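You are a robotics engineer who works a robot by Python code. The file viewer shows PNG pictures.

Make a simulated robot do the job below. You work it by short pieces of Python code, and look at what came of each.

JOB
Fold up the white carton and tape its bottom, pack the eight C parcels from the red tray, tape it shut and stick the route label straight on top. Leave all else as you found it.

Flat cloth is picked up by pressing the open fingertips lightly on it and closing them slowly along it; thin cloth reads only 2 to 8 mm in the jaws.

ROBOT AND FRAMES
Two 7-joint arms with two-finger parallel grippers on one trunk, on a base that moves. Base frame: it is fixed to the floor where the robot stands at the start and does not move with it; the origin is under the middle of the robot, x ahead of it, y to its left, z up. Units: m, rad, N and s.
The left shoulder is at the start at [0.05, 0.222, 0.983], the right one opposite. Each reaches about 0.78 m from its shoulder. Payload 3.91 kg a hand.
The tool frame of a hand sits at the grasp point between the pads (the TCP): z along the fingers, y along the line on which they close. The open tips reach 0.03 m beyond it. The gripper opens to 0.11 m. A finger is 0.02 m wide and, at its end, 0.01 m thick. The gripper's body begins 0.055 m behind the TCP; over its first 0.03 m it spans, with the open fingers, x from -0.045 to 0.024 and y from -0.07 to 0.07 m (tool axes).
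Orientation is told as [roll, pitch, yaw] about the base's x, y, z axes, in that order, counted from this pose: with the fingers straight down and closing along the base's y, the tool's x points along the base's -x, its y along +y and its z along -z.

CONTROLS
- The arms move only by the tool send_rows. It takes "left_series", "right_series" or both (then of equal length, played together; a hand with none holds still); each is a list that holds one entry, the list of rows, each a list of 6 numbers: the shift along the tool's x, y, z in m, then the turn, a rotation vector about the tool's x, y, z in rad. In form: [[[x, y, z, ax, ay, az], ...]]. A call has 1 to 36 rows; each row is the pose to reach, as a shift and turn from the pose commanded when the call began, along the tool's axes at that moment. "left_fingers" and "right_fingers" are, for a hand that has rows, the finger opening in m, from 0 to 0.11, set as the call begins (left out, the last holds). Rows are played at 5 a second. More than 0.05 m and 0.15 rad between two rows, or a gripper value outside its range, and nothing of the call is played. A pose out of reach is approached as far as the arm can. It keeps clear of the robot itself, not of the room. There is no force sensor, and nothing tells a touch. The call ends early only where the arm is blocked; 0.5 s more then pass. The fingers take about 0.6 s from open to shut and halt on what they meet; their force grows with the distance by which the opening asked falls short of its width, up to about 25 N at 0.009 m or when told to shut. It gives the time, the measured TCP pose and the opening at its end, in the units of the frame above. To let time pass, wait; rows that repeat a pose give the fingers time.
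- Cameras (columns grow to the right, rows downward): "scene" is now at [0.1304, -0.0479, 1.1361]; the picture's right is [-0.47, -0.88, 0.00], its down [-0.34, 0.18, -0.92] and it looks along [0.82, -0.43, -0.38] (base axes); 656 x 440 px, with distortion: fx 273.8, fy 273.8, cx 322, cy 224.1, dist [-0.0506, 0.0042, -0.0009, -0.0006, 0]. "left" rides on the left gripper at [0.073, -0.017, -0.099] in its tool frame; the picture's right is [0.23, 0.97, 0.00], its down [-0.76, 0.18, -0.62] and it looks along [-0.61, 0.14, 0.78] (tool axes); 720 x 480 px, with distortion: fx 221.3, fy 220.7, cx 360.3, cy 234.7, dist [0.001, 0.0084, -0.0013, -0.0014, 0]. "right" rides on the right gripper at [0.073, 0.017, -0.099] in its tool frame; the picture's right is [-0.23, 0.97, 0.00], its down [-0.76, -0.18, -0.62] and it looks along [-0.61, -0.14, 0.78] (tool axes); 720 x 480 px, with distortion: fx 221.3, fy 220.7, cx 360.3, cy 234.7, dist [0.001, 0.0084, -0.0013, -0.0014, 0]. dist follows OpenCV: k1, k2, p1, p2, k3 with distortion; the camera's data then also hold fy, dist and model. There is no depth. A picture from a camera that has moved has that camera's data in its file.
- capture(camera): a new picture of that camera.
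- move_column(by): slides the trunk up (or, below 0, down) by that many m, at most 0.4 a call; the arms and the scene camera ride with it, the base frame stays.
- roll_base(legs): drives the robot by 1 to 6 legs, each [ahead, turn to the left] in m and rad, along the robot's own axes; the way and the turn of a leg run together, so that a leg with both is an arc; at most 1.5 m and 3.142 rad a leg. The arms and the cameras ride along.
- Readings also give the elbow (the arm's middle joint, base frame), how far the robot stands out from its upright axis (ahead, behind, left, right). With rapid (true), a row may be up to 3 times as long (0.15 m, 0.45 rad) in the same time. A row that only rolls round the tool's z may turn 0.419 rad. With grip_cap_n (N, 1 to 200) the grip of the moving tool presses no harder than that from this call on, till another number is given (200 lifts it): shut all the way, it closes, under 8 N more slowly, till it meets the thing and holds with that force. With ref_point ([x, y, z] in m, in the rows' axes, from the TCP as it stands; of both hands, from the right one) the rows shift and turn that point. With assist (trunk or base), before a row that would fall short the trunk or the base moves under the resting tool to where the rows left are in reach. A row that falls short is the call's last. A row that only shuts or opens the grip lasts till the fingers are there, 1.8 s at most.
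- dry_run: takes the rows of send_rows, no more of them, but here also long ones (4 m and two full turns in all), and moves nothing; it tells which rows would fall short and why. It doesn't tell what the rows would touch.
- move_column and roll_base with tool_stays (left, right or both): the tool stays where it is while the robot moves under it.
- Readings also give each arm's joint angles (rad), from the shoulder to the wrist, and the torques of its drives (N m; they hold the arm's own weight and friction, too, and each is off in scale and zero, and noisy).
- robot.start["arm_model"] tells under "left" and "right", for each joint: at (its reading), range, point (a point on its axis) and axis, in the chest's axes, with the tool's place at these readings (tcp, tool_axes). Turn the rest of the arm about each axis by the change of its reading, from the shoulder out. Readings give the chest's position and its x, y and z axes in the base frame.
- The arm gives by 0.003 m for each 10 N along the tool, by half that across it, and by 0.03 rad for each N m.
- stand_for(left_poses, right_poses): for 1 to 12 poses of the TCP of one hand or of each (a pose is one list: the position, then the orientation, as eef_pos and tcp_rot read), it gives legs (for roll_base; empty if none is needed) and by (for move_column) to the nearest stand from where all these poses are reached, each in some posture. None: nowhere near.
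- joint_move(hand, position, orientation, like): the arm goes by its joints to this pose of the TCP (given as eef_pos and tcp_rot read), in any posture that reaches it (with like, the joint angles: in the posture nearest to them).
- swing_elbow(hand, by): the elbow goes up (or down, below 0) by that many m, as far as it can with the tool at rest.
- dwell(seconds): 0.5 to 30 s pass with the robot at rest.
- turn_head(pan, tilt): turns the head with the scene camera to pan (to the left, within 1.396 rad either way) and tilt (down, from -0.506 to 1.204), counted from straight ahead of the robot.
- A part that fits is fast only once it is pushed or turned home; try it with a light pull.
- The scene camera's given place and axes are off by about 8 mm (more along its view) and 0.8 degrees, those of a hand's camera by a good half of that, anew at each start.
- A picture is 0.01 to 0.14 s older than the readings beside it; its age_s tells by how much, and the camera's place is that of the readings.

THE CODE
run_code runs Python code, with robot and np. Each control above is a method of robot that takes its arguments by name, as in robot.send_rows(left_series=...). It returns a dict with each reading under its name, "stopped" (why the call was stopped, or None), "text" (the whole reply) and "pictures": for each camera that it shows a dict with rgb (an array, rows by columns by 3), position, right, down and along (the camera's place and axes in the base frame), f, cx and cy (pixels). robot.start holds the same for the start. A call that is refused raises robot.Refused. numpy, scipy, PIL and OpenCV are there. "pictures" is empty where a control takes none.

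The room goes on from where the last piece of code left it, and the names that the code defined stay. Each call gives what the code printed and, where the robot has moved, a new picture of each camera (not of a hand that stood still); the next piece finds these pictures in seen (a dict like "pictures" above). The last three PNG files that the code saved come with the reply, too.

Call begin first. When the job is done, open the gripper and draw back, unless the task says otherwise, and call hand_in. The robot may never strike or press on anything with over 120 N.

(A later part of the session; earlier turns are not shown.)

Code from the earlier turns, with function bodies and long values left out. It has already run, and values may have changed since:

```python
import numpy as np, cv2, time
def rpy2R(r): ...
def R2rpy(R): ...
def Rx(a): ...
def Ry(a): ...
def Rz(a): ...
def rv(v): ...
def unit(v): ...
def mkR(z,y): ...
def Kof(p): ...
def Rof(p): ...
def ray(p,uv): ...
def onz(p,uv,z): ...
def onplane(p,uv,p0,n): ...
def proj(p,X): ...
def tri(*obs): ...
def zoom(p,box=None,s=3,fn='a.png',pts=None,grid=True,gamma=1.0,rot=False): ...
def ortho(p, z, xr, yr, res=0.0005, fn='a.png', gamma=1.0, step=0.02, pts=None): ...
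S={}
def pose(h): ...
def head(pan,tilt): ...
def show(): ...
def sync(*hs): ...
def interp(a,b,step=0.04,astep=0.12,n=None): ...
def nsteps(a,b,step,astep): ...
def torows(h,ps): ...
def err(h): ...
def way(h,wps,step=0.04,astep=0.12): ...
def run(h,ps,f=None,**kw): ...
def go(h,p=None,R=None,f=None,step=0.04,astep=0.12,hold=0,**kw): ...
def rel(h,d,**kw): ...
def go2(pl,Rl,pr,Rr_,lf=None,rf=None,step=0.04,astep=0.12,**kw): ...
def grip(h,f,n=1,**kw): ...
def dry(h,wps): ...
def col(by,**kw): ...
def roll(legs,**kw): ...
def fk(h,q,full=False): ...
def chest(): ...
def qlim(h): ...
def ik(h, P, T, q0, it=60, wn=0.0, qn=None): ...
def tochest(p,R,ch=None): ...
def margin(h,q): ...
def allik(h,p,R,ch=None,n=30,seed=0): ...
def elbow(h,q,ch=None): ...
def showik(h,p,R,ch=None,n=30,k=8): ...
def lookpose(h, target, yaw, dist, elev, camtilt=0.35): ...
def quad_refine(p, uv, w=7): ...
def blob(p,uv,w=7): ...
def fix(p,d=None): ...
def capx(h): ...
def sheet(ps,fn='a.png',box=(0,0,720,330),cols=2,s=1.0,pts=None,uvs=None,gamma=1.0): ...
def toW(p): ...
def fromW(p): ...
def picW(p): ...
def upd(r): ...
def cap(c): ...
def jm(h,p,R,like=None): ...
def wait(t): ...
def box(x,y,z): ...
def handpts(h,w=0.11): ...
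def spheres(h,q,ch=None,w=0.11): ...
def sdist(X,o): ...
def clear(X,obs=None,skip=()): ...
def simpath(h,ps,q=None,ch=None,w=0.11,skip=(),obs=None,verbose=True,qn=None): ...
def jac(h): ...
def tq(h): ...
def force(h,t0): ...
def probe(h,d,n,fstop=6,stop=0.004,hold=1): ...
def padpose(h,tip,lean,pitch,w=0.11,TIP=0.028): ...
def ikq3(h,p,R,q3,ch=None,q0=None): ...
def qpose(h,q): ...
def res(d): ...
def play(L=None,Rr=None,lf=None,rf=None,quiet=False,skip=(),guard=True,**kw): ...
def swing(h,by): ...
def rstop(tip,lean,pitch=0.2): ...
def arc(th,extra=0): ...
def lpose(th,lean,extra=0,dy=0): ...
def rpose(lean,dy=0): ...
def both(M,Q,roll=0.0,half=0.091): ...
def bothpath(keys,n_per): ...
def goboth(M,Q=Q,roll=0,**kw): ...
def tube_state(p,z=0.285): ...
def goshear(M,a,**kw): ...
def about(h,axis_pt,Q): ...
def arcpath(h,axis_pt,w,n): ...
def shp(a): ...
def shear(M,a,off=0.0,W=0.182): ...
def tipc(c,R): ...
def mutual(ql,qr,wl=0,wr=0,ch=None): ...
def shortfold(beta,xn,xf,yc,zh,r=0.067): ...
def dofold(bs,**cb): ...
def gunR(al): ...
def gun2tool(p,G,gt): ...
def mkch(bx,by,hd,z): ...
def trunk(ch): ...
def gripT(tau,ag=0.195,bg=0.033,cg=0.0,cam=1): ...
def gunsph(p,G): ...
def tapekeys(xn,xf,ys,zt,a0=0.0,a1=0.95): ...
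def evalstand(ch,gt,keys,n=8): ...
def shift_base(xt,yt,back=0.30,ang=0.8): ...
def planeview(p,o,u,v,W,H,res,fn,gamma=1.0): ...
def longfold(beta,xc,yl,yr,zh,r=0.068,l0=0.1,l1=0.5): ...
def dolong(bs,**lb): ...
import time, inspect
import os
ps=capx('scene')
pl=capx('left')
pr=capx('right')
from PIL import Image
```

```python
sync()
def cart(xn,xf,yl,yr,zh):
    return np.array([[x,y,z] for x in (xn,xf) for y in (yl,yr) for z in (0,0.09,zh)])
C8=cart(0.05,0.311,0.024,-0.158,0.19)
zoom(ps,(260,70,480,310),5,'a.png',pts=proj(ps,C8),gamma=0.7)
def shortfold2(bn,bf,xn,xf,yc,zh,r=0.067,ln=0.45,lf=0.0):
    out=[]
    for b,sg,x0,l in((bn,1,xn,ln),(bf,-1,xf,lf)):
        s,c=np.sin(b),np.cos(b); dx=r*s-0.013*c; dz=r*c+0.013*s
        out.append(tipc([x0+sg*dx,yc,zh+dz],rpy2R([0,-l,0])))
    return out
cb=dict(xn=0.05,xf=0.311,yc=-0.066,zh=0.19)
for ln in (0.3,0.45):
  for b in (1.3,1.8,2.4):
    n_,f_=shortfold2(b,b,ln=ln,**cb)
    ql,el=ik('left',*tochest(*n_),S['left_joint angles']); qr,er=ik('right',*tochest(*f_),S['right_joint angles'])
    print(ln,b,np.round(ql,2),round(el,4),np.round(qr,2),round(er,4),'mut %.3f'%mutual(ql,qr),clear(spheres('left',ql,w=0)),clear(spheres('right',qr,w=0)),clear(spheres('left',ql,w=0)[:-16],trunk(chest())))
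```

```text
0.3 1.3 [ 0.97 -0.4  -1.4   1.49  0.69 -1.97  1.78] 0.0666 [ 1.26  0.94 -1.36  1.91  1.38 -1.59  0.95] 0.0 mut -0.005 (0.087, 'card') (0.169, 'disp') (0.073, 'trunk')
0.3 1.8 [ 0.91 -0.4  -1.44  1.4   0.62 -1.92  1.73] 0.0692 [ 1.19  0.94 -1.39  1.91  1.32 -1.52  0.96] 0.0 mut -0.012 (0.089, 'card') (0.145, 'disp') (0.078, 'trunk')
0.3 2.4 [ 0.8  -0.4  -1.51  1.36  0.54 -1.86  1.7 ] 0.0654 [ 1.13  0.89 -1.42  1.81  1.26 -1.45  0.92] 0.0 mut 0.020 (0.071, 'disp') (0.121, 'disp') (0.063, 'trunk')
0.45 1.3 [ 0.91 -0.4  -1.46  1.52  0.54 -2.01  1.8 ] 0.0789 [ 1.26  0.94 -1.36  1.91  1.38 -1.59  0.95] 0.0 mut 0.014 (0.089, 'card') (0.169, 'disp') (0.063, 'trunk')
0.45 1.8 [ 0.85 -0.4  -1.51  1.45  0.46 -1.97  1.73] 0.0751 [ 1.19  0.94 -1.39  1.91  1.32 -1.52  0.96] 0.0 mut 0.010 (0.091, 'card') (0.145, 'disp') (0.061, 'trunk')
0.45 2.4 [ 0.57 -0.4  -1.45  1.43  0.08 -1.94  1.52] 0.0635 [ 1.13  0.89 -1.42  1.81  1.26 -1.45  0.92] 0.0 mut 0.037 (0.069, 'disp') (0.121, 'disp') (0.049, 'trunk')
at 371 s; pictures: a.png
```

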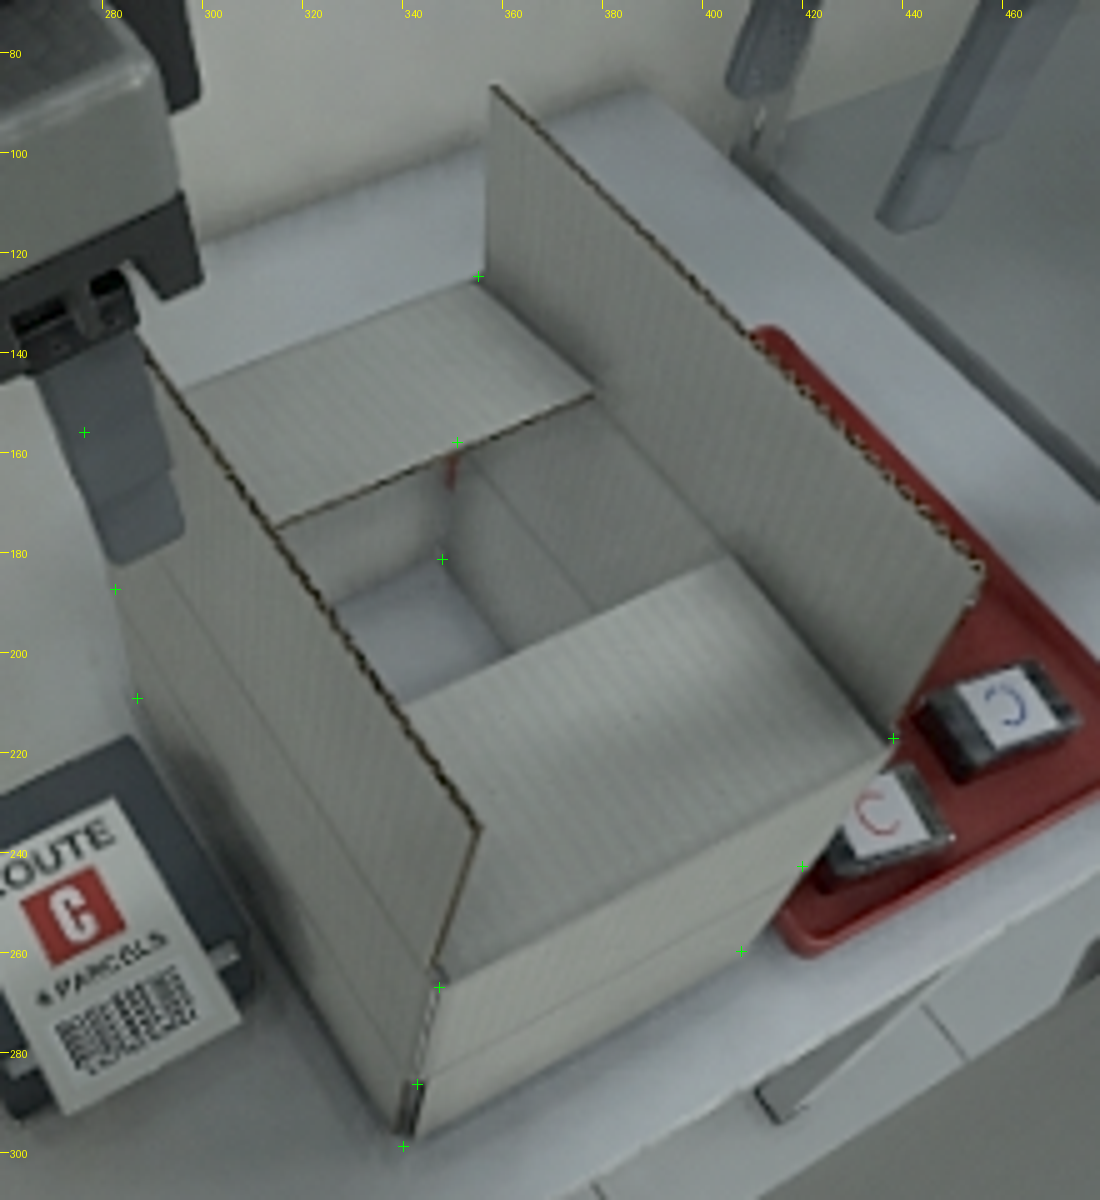

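```python
RV=rpy2R([0,0,0])
def press_pose(x,y,zh,th,dx=0.06,R=RV):
    dz=(0.013-dx*np.sin(th))/np.cos(th)
    return tipc([x,y,zh+dz],R)
pth=way('right',[((0.251,-0.066,0.36),RV),press_pose(0.251,-0.066,0.19,0.8),((0.251,-0.066,0.27),RV),((0.11,-0.066,0.27),RV),press_pose(0.11,-0.066,0.19,0.75)])
qs,_,_,_=simpath('right',pth,w=0)
print(np.round([margin('right',q).min() for q in qs],2))
go('left',(0.2,0.16,0.40),None)
go('right',(0.251,-0.066,0.36),RV,f=0.0)
show()
```

```text
right n 29 ikerr 0.000 margin 0.03 clear (0.119, 'disp', 18) q [ 1.04  1.17 -1.53  2.37  1.1  -1.41  1.24]
[0.29 0.29 0.28 0.28 0.27 0.26 0.25 0.24 0.23 0.22 0.21 0.2  0.19 0.18 0.26 0.34 0.42 0.5  0.58 0.51 0.44 0.36 0.37 0.3  0.17 0.03 0.05 0.09 0.14]
left at [0.2009 0.1608 0.399 ] rpy [-0.002 -0.116 -1.574] err mm [ 0.9  0.8 -1. ] rot [-0.004  0.001 -0.003] w 0.0601
right at [ 0.251  -0.0666  0.3601] rpy [ 0.004 -0.002 -0.002] err mm [ 0.  -0.6  0.1] rot [ 0.004 -0.002 -0.002] w 0.0
left [0.2006 0.1606 0.399 ] [-0.002 -0.113 -1.57 ] w 0.0601 q [1.614, 0.312, -1.286, 1.826, 1.696, -1.735, -0.035] elb [0.1719 0.4584 0.5059]
right [ 0.251  -0.0666  0.3601] [ 0.004 -0.002 -0.002] w 0.0 q [1.497, 0.925, -1.272, 1.901, 1.609, -1.808, 0.977] elb [ 0.0775 -0.2878  0.4786]
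base [-0.1688  0.1652  0.    ] chest [-0.167   0.1624  0.4884] travel [-0.478, 0.005] t 375.2
at 375 s; pictures: scene, right, left
```

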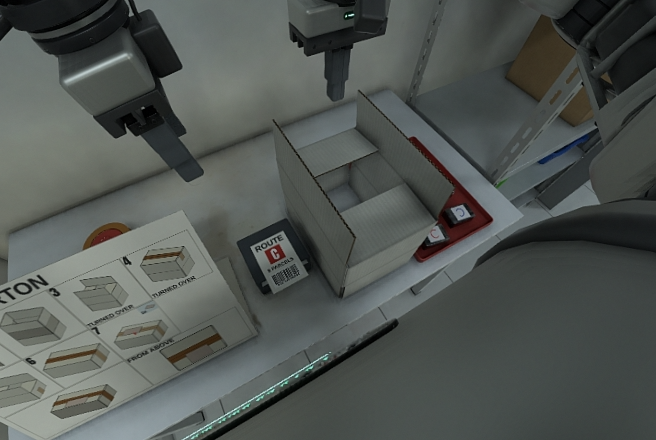

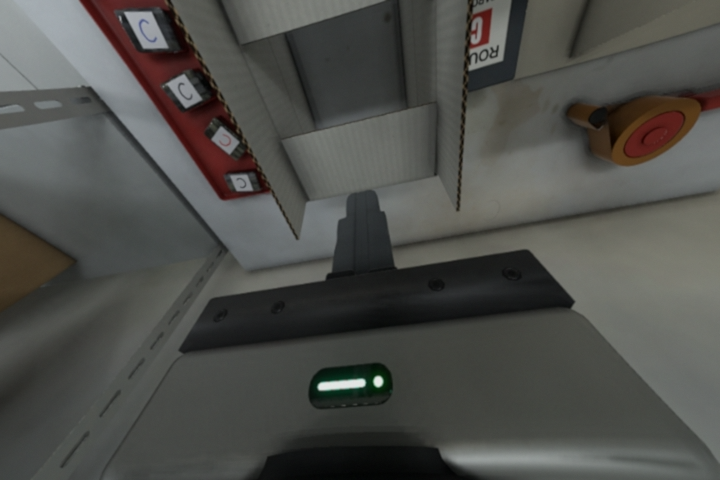

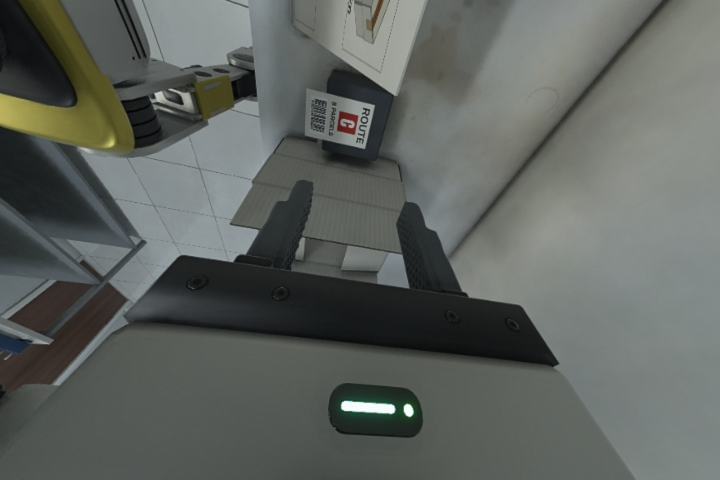

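```python
ps=capx('scene'); pr=capx('right')
zoom(ps,(260,80,470,310),5,'a.png',gamma=0.7)
zoom(pr,(200,0,500,260),4,'b.png',gamma=0.7)
```

```text
at 375 s; pictures: a.png, b.png
```

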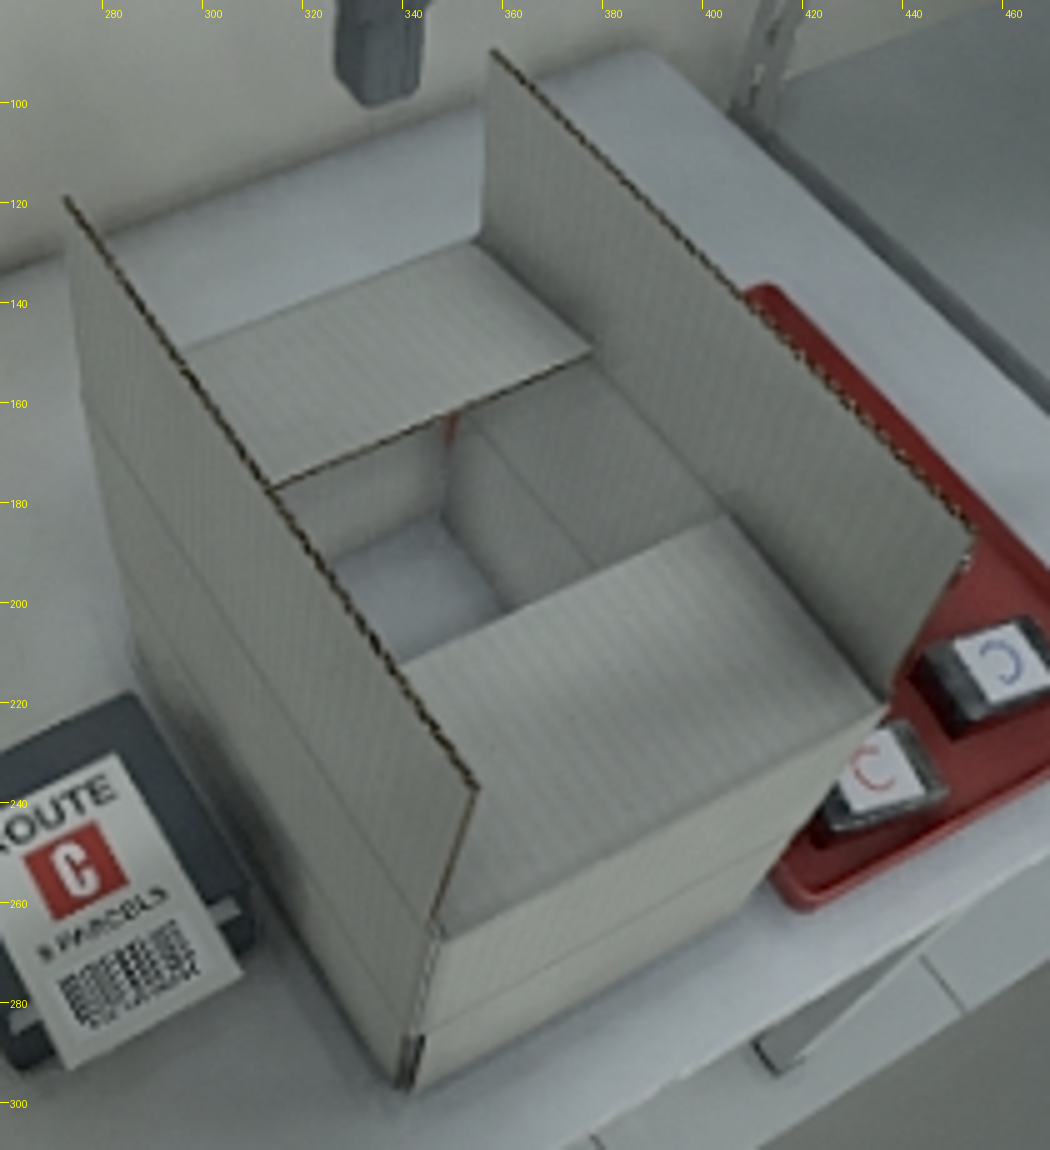

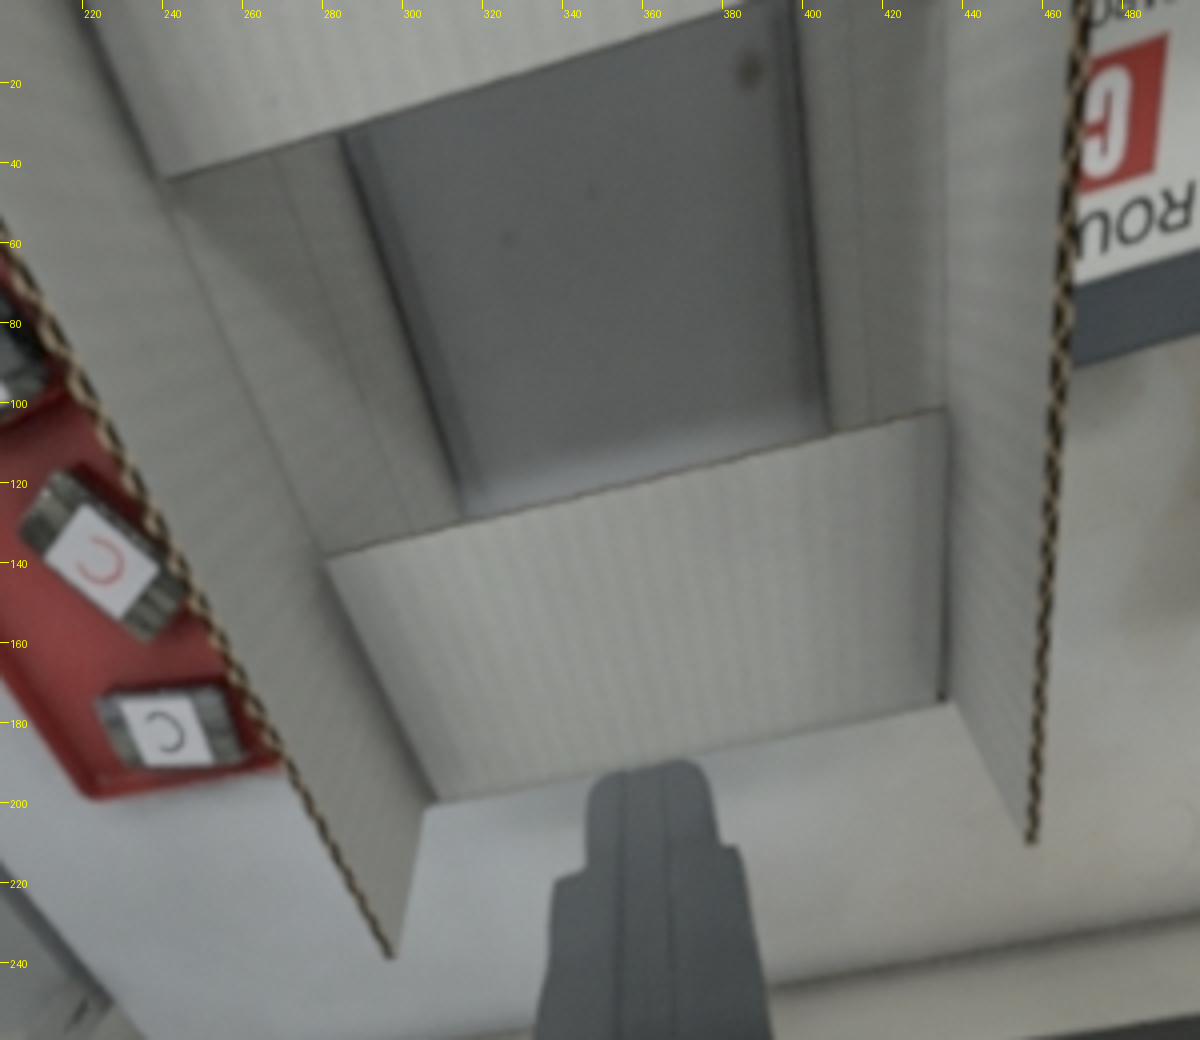

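```python
def Z(box,s,u,v): return (box[0]+u/s-0.5, box[1]+v/s-0.5)
bs=(260,80); br=(200,0)
for nm,a,b in [('farflap R corner',(592,349),(323,558)),('nearflap R corner',(720,515),(163,180)),('R long top far',(492,50),(391,958)),('L long top far',(66,198),(1031,843)),('far hinge R',(474,241),(436,803))]:
    print(nm,tri((ps,Z(bs,5,*a)),(pr,Z(br,4,*b))))
go('right',(0.251,-0.066,0.245),RV,step=0.025)
```

```text
farflap R corner (array([ 0.2219, -0.1511,  0.2056]), [0.0004, 0.0004])
nearflap R corner (array([ 0.1399, -0.1544,  0.1921]), [0.0, 0.0])
R long top far (array([ 0.3042, -0.148 ,  0.2848]), [0.0008, 0.0008])
L long top far (array([0.3077, 0.0184, 0.2827]), [0.0, 0.0])
far hinge R (array([ 0.3103, -0.1555,  0.1895]), [0.0006, 0.0006])
right at [ 0.2498 -0.0661  0.2445] rpy [ 0.003 -0.001  0.003] err mm [-1.2 -0.1 -0.5] rot [ 0.003 -0.001  0.003] w 0.0
at 377 s; pictures: scene, right
```

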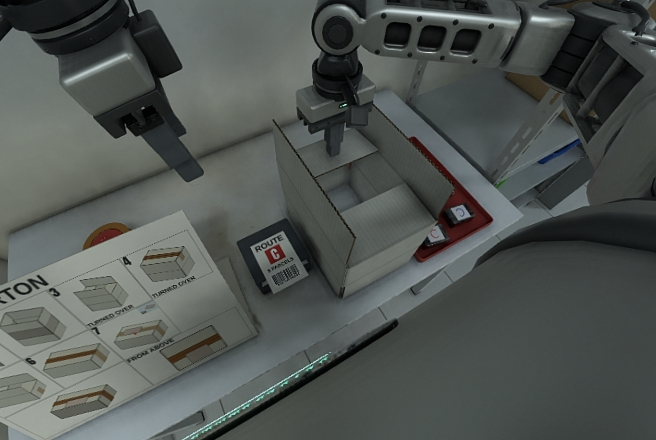

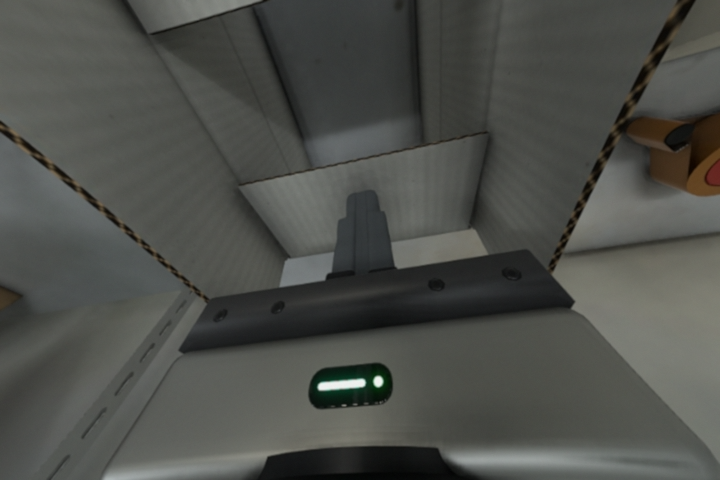

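```python
t0=tq('right')
p,R=press_pose(0.251,-0.066,0.188,0.52)
print(p)
go('right',p,R,step=0.012)
print(force('right',t0))
ps=capx('scene'); pr=capx('right')
zoom(ps,(260,80,470,310),4,'a.png',gamma=0.7,pts=proj(ps,C8))
```

```text
[ 0.251  -0.066   0.1876]
right at [ 0.2514 -0.0651  0.1888] rpy [ 0.007 -0.005  0.001] err mm [0.4 0.9 1.2] rot [ 0.007 -0.005  0.001] w 0.0
[2.7168 0.3189 2.6281]
at 378 s; pictures: scene, right, a.png
```

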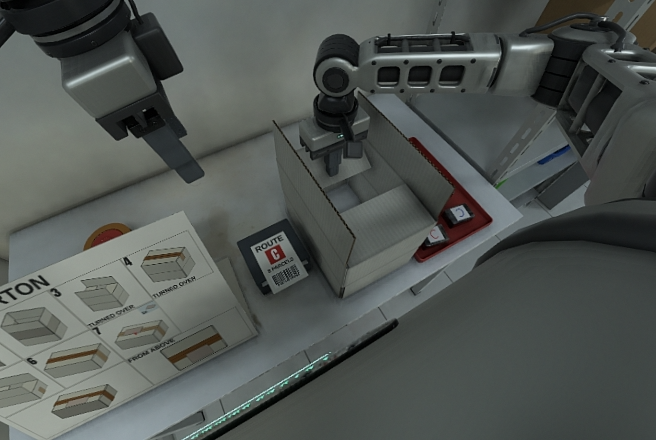

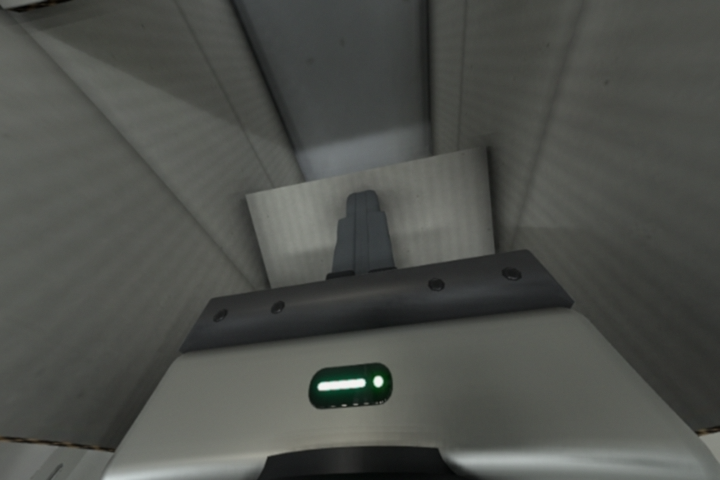

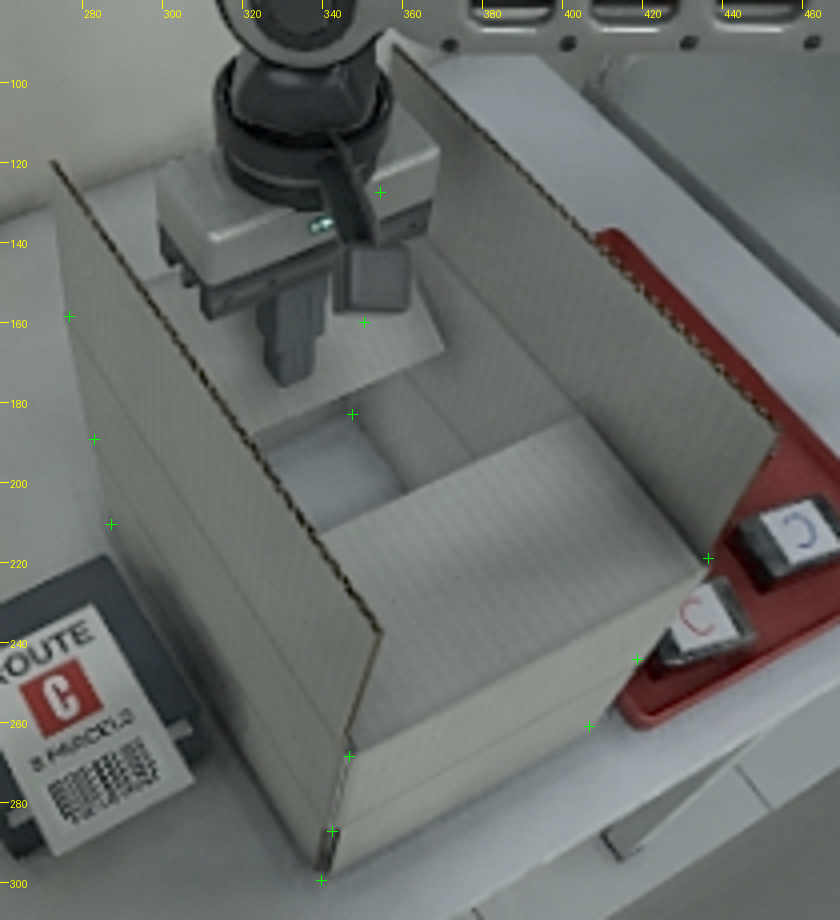

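```python
print(tri((ps,Z(bs,4,444,349)),(pr,(246,195))))
p,R=press_pose(0.251,-0.066,0.188,0.80)
go('right',p,R,step=0.008,hold=2)
print(force('right',t0))
ps1=capx('scene'); pr1=capx('right')
go('right',(0.251,-0.066,0.245),RV,step=0.02,hold=2)
ps=capx('scene'); pr=capx('right')
sheet([ps1,ps],'a.png',box=(260,80,470,310),s=4,gamma=0.7)
sheet([pr1,pr],'b.png',box=(120,0,520,280),s=2.4,gamma=0.7)
```

```text
(array([ 0.2319, -0.1517,  0.1465]), [0.0008, 0.0008])
right at [ 0.2499 -0.066   0.1654] rpy [ 0.007 -0.003  0.001] err mm [-1.1  0.   1.5] rot [ 0.007 -0.003  0.001] w 0.0
[ 0.1136 -0.8549  4.8421]
right at [ 0.2503 -0.0665  0.2464] rpy [ 0.007 -0.003 -0.001] err mm [-0.7 -0.5  1.4] rot [ 0.007 -0.003 -0.001] w 0.0
at 381 s; pictures: scene, right, a.png, b.png
```

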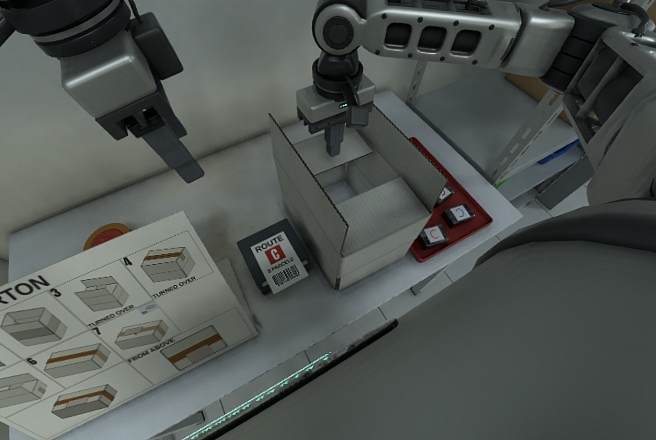

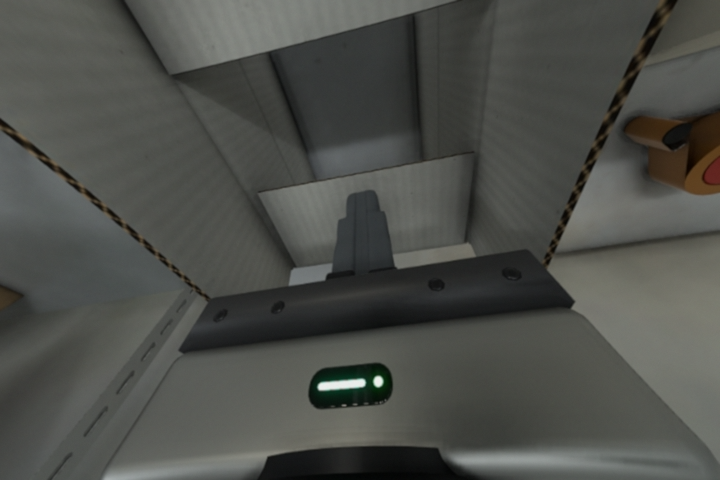

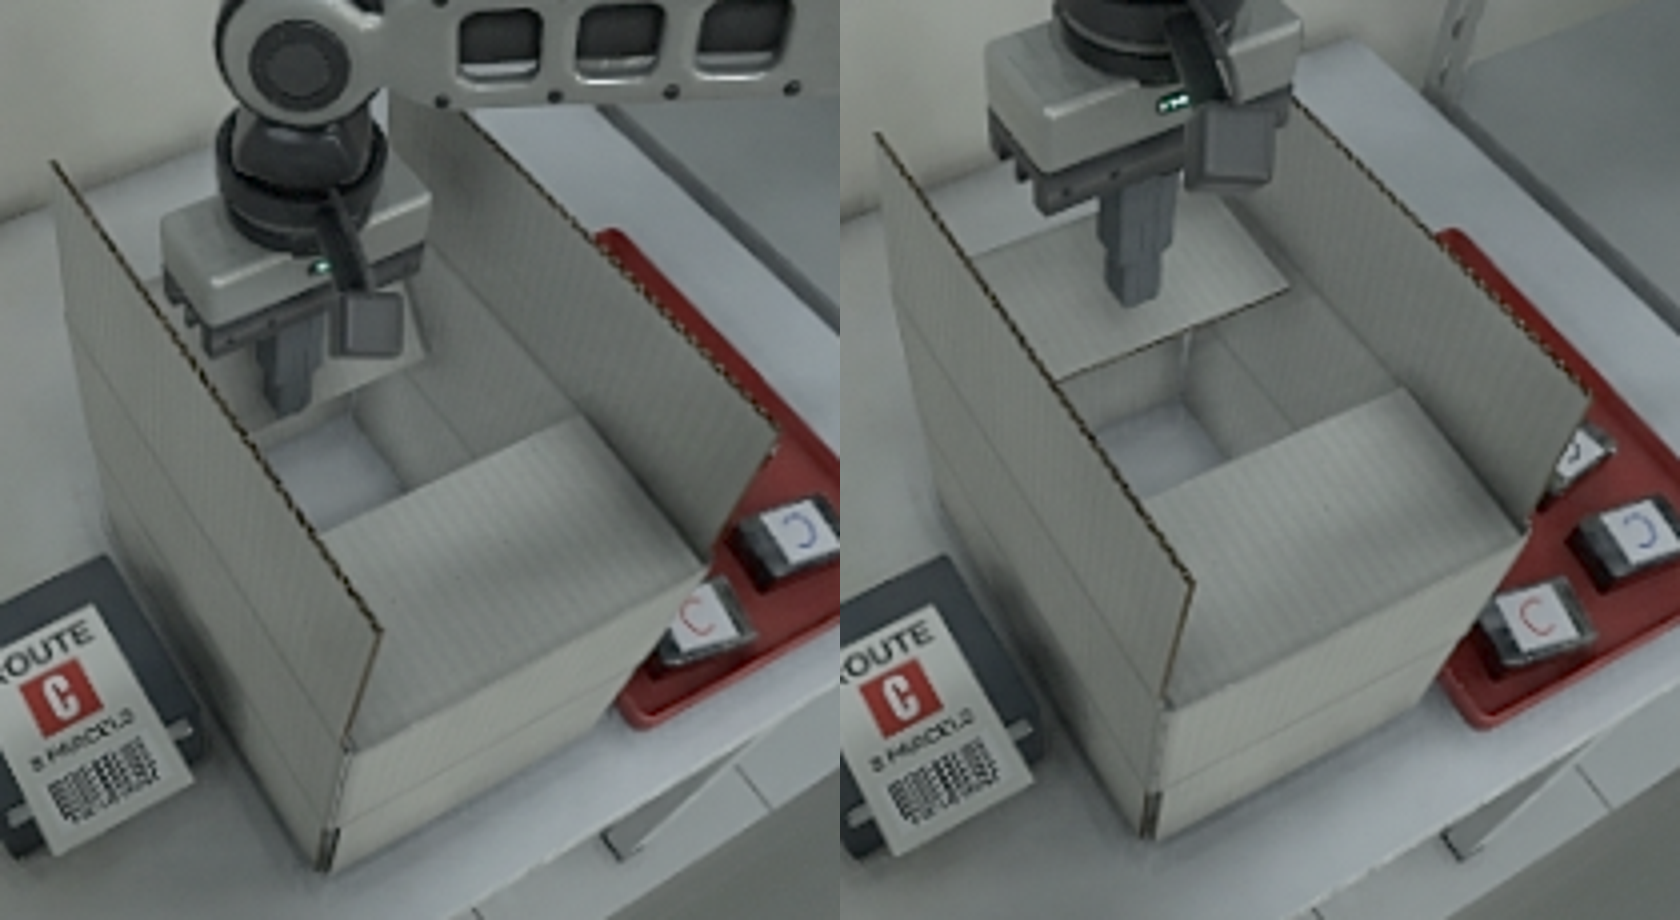

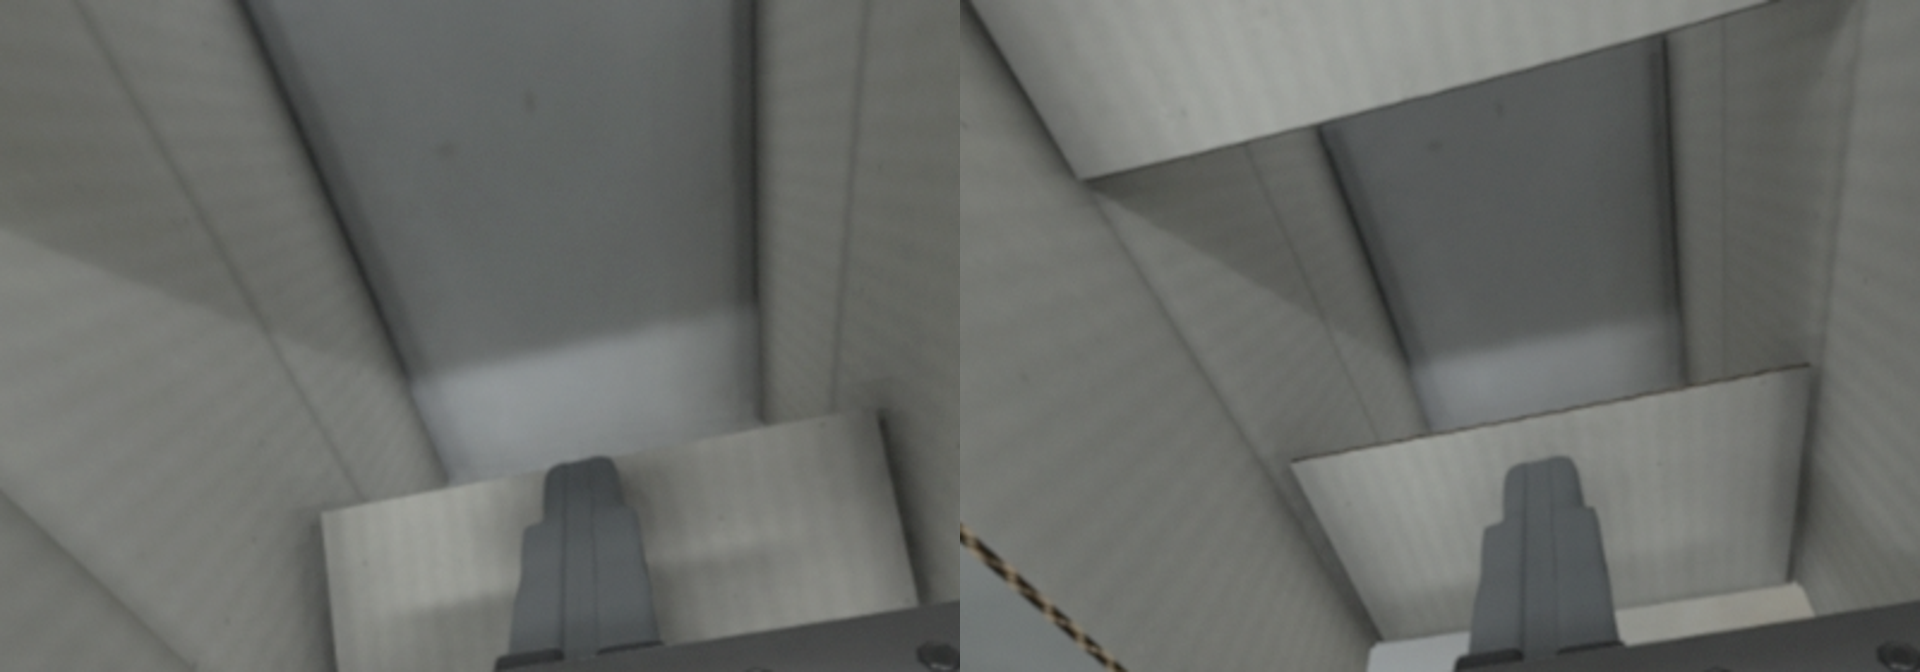

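```python
print('far corner',tri((ps,Z(bs,4,1288-840,290)),(pr,Z((120,0),2.4,1292-960,462))))
print('near corner',tri((ps,Z(bs,4,1398-840,389)),(pr,Z((120,0),2.4,1085-960,180))))
print('far hinge R',onz(pr,Z((120,0),2.4,1385-960,641),0.1895),'L',onz(pr,Z((120,0),2.4,1790-960,582),0.1895))
print('near hinge',onz(ps,Z(bs,4,1172-840,712),0.188),onz(ps,Z(bs,4,1526-840,533),0.188))
print('long tops',onz(ps,Z(bs,4,1193-840,583),0.283),onz(ps,Z(bs,4,1589-840,397),0.283),onz(ps,Z(bs,4,877-840,133),0.283))
```

```text
far corner (array([ 0.2368, -0.1498,  0.1873]), [0.0006, 0.0006])
near corner (array([ 0.1563, -0.1567,  0.1913]), [0.0003, 0.0003])
far hinge R [ 0.3244 -0.1523  0.1895] L [0.3294 0.0191 0.1895]
near hinge [0.0701 0.0199 0.188 ] [ 0.0658 -0.1597  0.188 ]
long tops [0.0742 0.0166 0.283 ] [ 0.0695 -0.1504  0.283 ] [0.328  0.0172 0.283 ]
at 381 s; pictures: none, as the robot has not moved
```

```python
go('right',(0.25,-0.066,0.36),RV)
LB=dict(xc=0.198,yl=0.023,yr=-0.158,zh=0.193)
L0,R0_=longfold(-0.25,**LB)
up=np.array([0,0,0.09])
go2(L0[0]+up,L0[1],R0_[0]+up,R0_[1],lf=0.06,rf=0.06)
P=[longfold(b,**LB) for b in np.arange(-0.25,1.58,0.1)]
ql,_,_,_=simpath('left',[p[0] for p in P],w=0.06); qr,_,_,_=simpath('right',[p[1] for p in P],w=0.06)
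print(np.round([mutual(a,b,0.06,0.06) for a,b in zip(ql,qr)],3))
print(np.round([margin('left',q).min() for q in ql],2))
```

```text
right at [ 0.2495 -0.066   0.3597] rpy [ 0.007 -0.003  0.001] err mm [-0.5  0.  -0.3] rot [ 0.007 -0.003  0.001] w 0.0
left at [0.1976 0.0541 0.3643] rpy [ 0.002 -0.105 -1.572] err mm [-0.4 -0.2 -0.3] rot [-0.005 -0.002 -0.001] w 0.0601
right at [ 0.1963 -0.1896  0.3658] rpy [ 0.002 -0.104  1.572] err mm [-1.7 -0.3  1.2] rot [0.004 0.002 0.001] w 0.0603
left n 19 ikerr 0.000 margin 0.31 clear (0.089, 'card', 18) q [ 1.22 -0.07 -1.52  1.44  1.25 -1.1  -0.08]
right n 19 ikerr 0.000 margin 0.48 clear (0.176, 'disp', 18) q [ 0.99  1.33 -1.26  1.98  1.79 -1.12 -1.06]
[0.164 0.151 0.138 0.127 0.118 0.11  0.101 0.093 0.085 0.078 0.071 0.065 0.06  0.052 0.043 0.036 0.03  0.025 0.021]
[0.39 0.37 0.35 0.34 0.33 0.33 0.32 0.32 0.32 0.32 0.31 0.31 0.32 0.32 0.32 0.33 0.33 0.33 0.33]
at 385 s; pictures: scene, right, left
```

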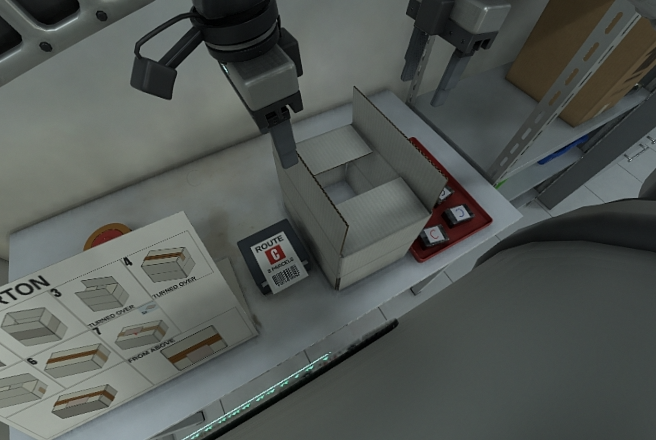

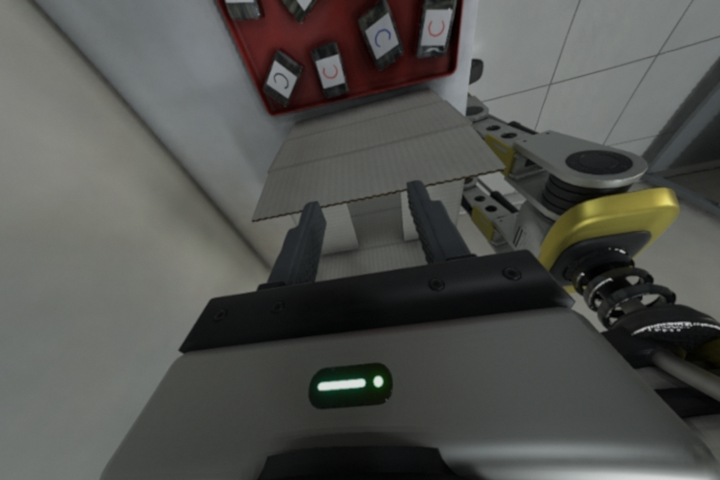

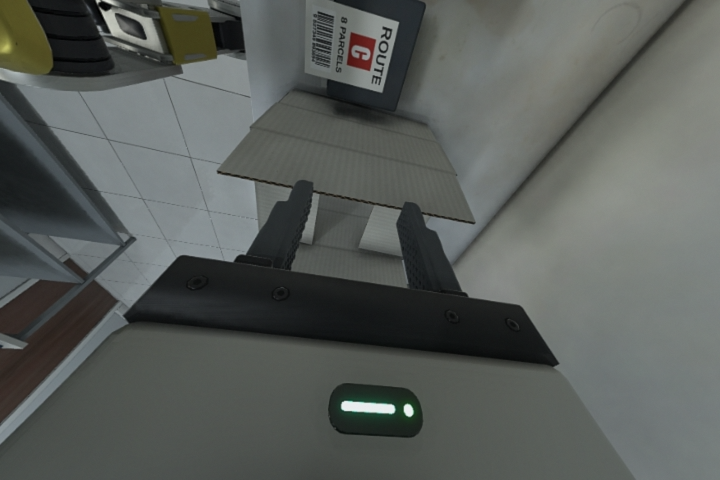

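```python
go2(*L0,*R0_,step=0.025)
tl0,tr0=tq('left'),tq('right')
def foldsteps(bs,LB,lim=0.004):
    for b in bs:
        P=longfold(b,**LB)
        ok=go2(*P[0],*P[1],step=0.008,quiet=True)
        el,er=err('left')[0],err('right')[0]
        print('b %.2f'%b,'L',np.round(el*1000,1),np.round(force('left',tl0),1),'R',np.round(er*1000,1),np.round(force('right',tr0),1))
        if not ok or max(np.linalg.norm(el),np.linalg.norm(er))>lim: print('halt'); return False
    return True
foldsteps([0,0.15,0.25,0.35,0.45,0.6],LB,0.005)
ps=capx('scene'); zoom(ps,(240,60,480,310),4,'a.png',gamma=0.7)
```

```text
left at [0.1961 0.0549 0.2746] rpy [ 0.002 -0.105 -1.572] err mm [-1.9  0.6  0. ] rot [-0.005 -0.002 -0.001] w 0.0601
right at [ 0.1966 -0.1888  0.2748] rpy [ 0.005 -0.105  1.567] err mm [-1.4  0.5  0.2] rot [ 0.005  0.005 -0.003] w 0.0603
b 0.00 L [ 0.4  0.3 -0.2] [-0.4  1.6  0.8] R [-0.9  1.  -0.6] [-2.9 -0.9  1.9]
b 0.15 L [-2.1  0.8  0.1] [-0.1  3.4  1.3] R [-0.3 -0.  -0.6] [-1.4 -2.6  1.5]
b 0.25 L [0.2 1.  0.6] [0.  6.3 1.3] R [-0.9 -0.5  0.6] [-1.7 -6.1  2.9]
b 0.35 L [-0.2  2.6  1.1] [0.9 7.  3.3] R [ 0.7 -1.3  1.1] [-2.5 -6.8  3.4]
b 0.45 L [0.4 2.5 2.3] [0.4 9.  3.3] R [-1.5 -1.6  1.2] [-0.7 -5.3  2.9]
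b 0.60 L [0.2 3.1 1.1] [-0.1 11.2  3.2] R [-0.3 -2.4  0.9] [-1.2 -8.   1. ]
at 391 s; pictures: scene, right, left, a.png
```

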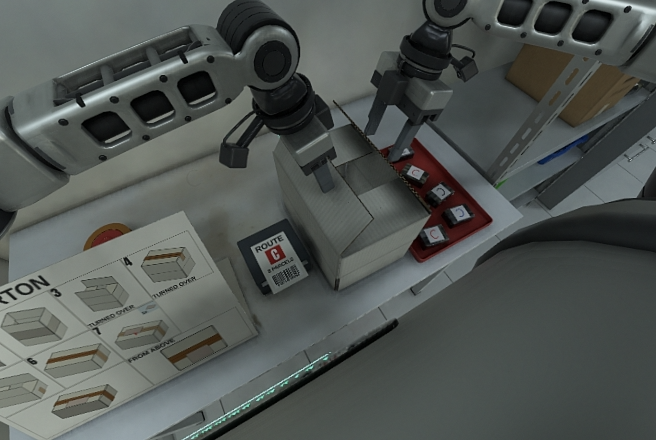

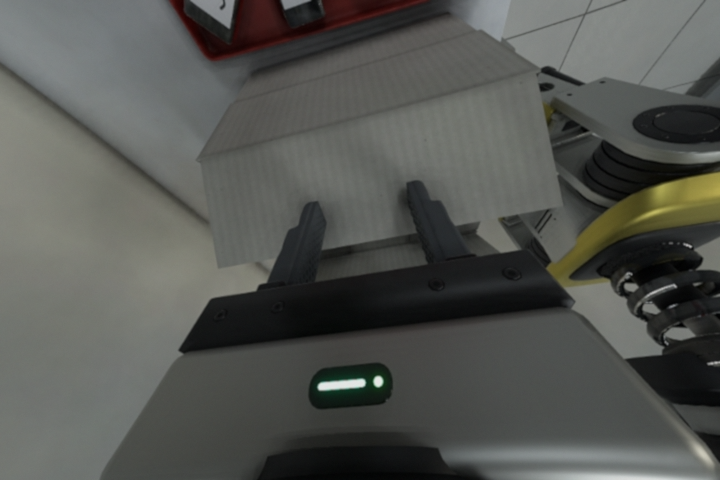

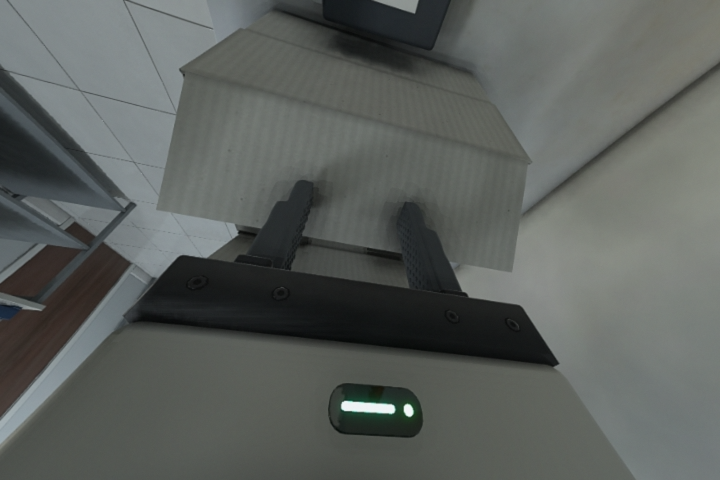

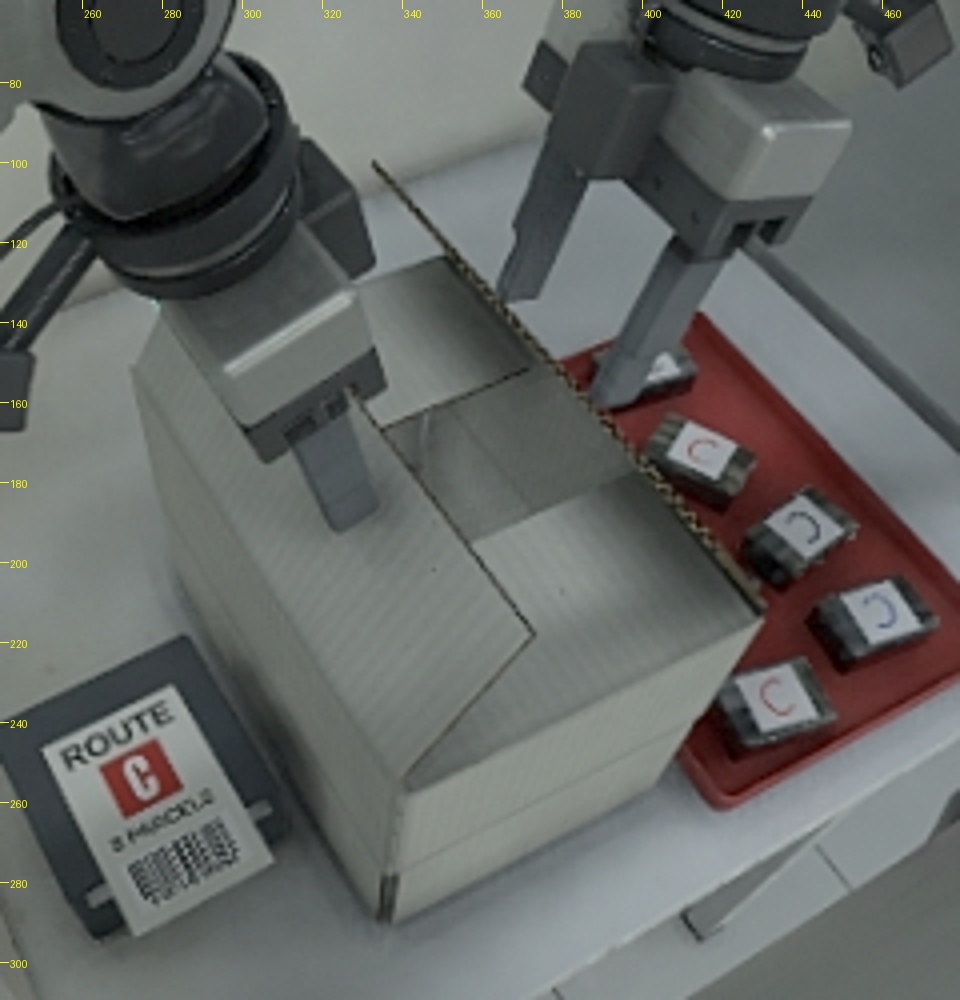

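```python
foldsteps([0.75,0.9,1.05,1.2],LB,0.006)
ps=capx('scene'); zoom(ps,(240,60,480,310),4,'a.png',gamma=0.7)
```

```text
b 0.75 L [-1.1  4.   0.5] [0.8 8.7 1.7] R [ 0.3 -1.4  1.3] [ 0.9 -6.6  1.3]
b 0.90 L [-0.4  2.8  1.8] [0.8 8.6 2.4] R [-1.5 -1.6  1. ] [ 1.  -4.8  1.5]
b 1.05 L [1.  2.1 1.4] [ 0.5 10.2  4.2] R [ 0.  -2.4  1.9] [-1.8 -6.2  4.3]
b 1.20 L [-0.7  2.6  2.7] [1.9 9.2 4. ] R [-0.6 -0.9  2. ] [-0.3 -3.3  3.1]
at 394 s; pictures: scene, right, left, a.png
```

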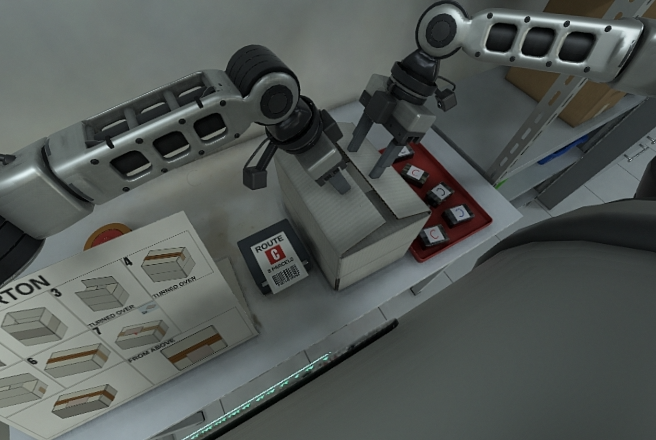

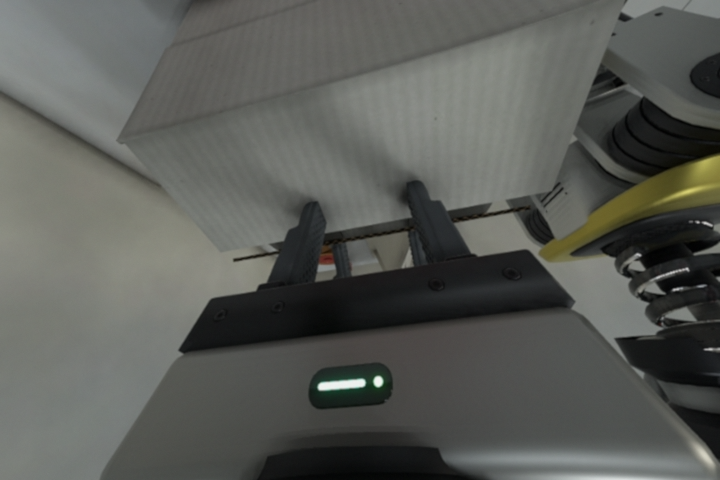

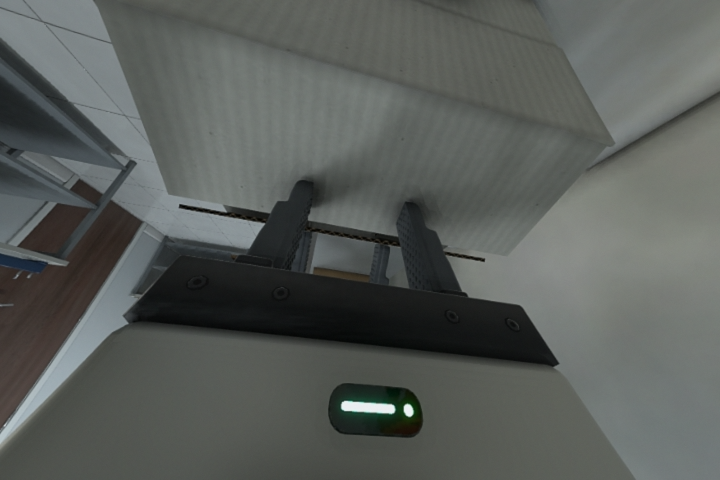

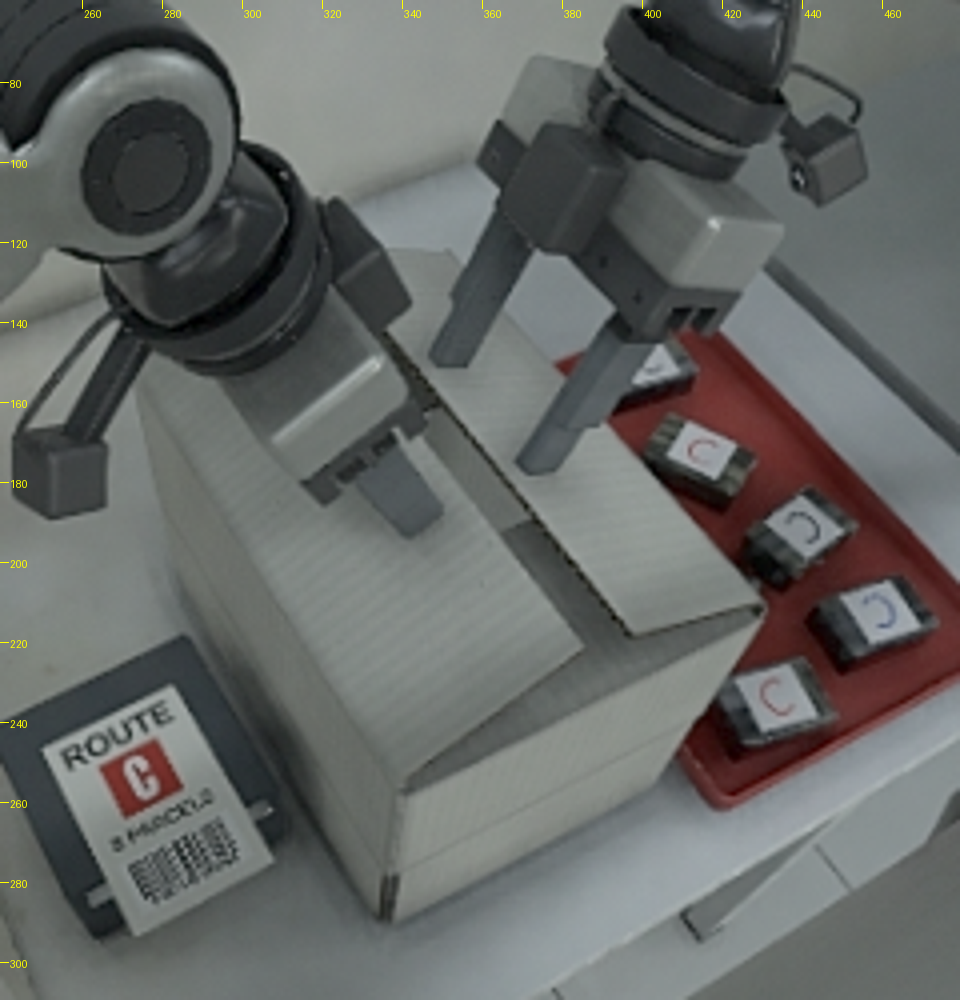

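```python
foldsteps([1.35,1.45,1.52,1.57,1.61],LB,0.005)
ps=capx('scene'); zoom(ps,(240,60,480,310),4,'a.png',gamma=0.7)
print(pose('left'),pose('right'))
```

```text
b 1.35 L [-0.1  1.5  4.3] [1.  9.8 5.7] R [-1.  -1.6  1.8] [ 0.3 -4.9  4.4]
b 1.45 L [-0.7  1.7  3.1] [1.1 9.4 6.2] R [0.4 0.3 3.1] [-0.  -3.6  4.9]
b 1.52 L [-1.   1.2  3.4] [1.3 8.2 5.3] R [0.1 0.2 3.5] [ 0.9 -2.7  4.5]
b 1.57 L [-0.3  1.9  2.9] [2.1 8.  6.1] R [-0.1 -0.5  3.7] [ 1.2 -2.7  3.9]
b 1.61 L [-1.5  1.4  3.7] [2.8 8.2 6.6] R [-0.2 -1.1  2.5] [ 2.  -2.1  3.9]
(array([ 0.1965, -0.0349,  0.2237]), array([[ 0.0028,  1.    , -0.0016],
       [ 0.8747, -0.0032, -0.4847],
       [-0.4847, -0.    , -0.8747]])) (array([ 0.1978, -0.0998,  0.2225]), array([[ 0.0002, -1.    , -0.0011],
       [-0.8761, -0.0007,  0.4821],
       [-0.4821,  0.0009, -0.8761]]))
at 397 s; pictures: scene, right, left, a.png
```

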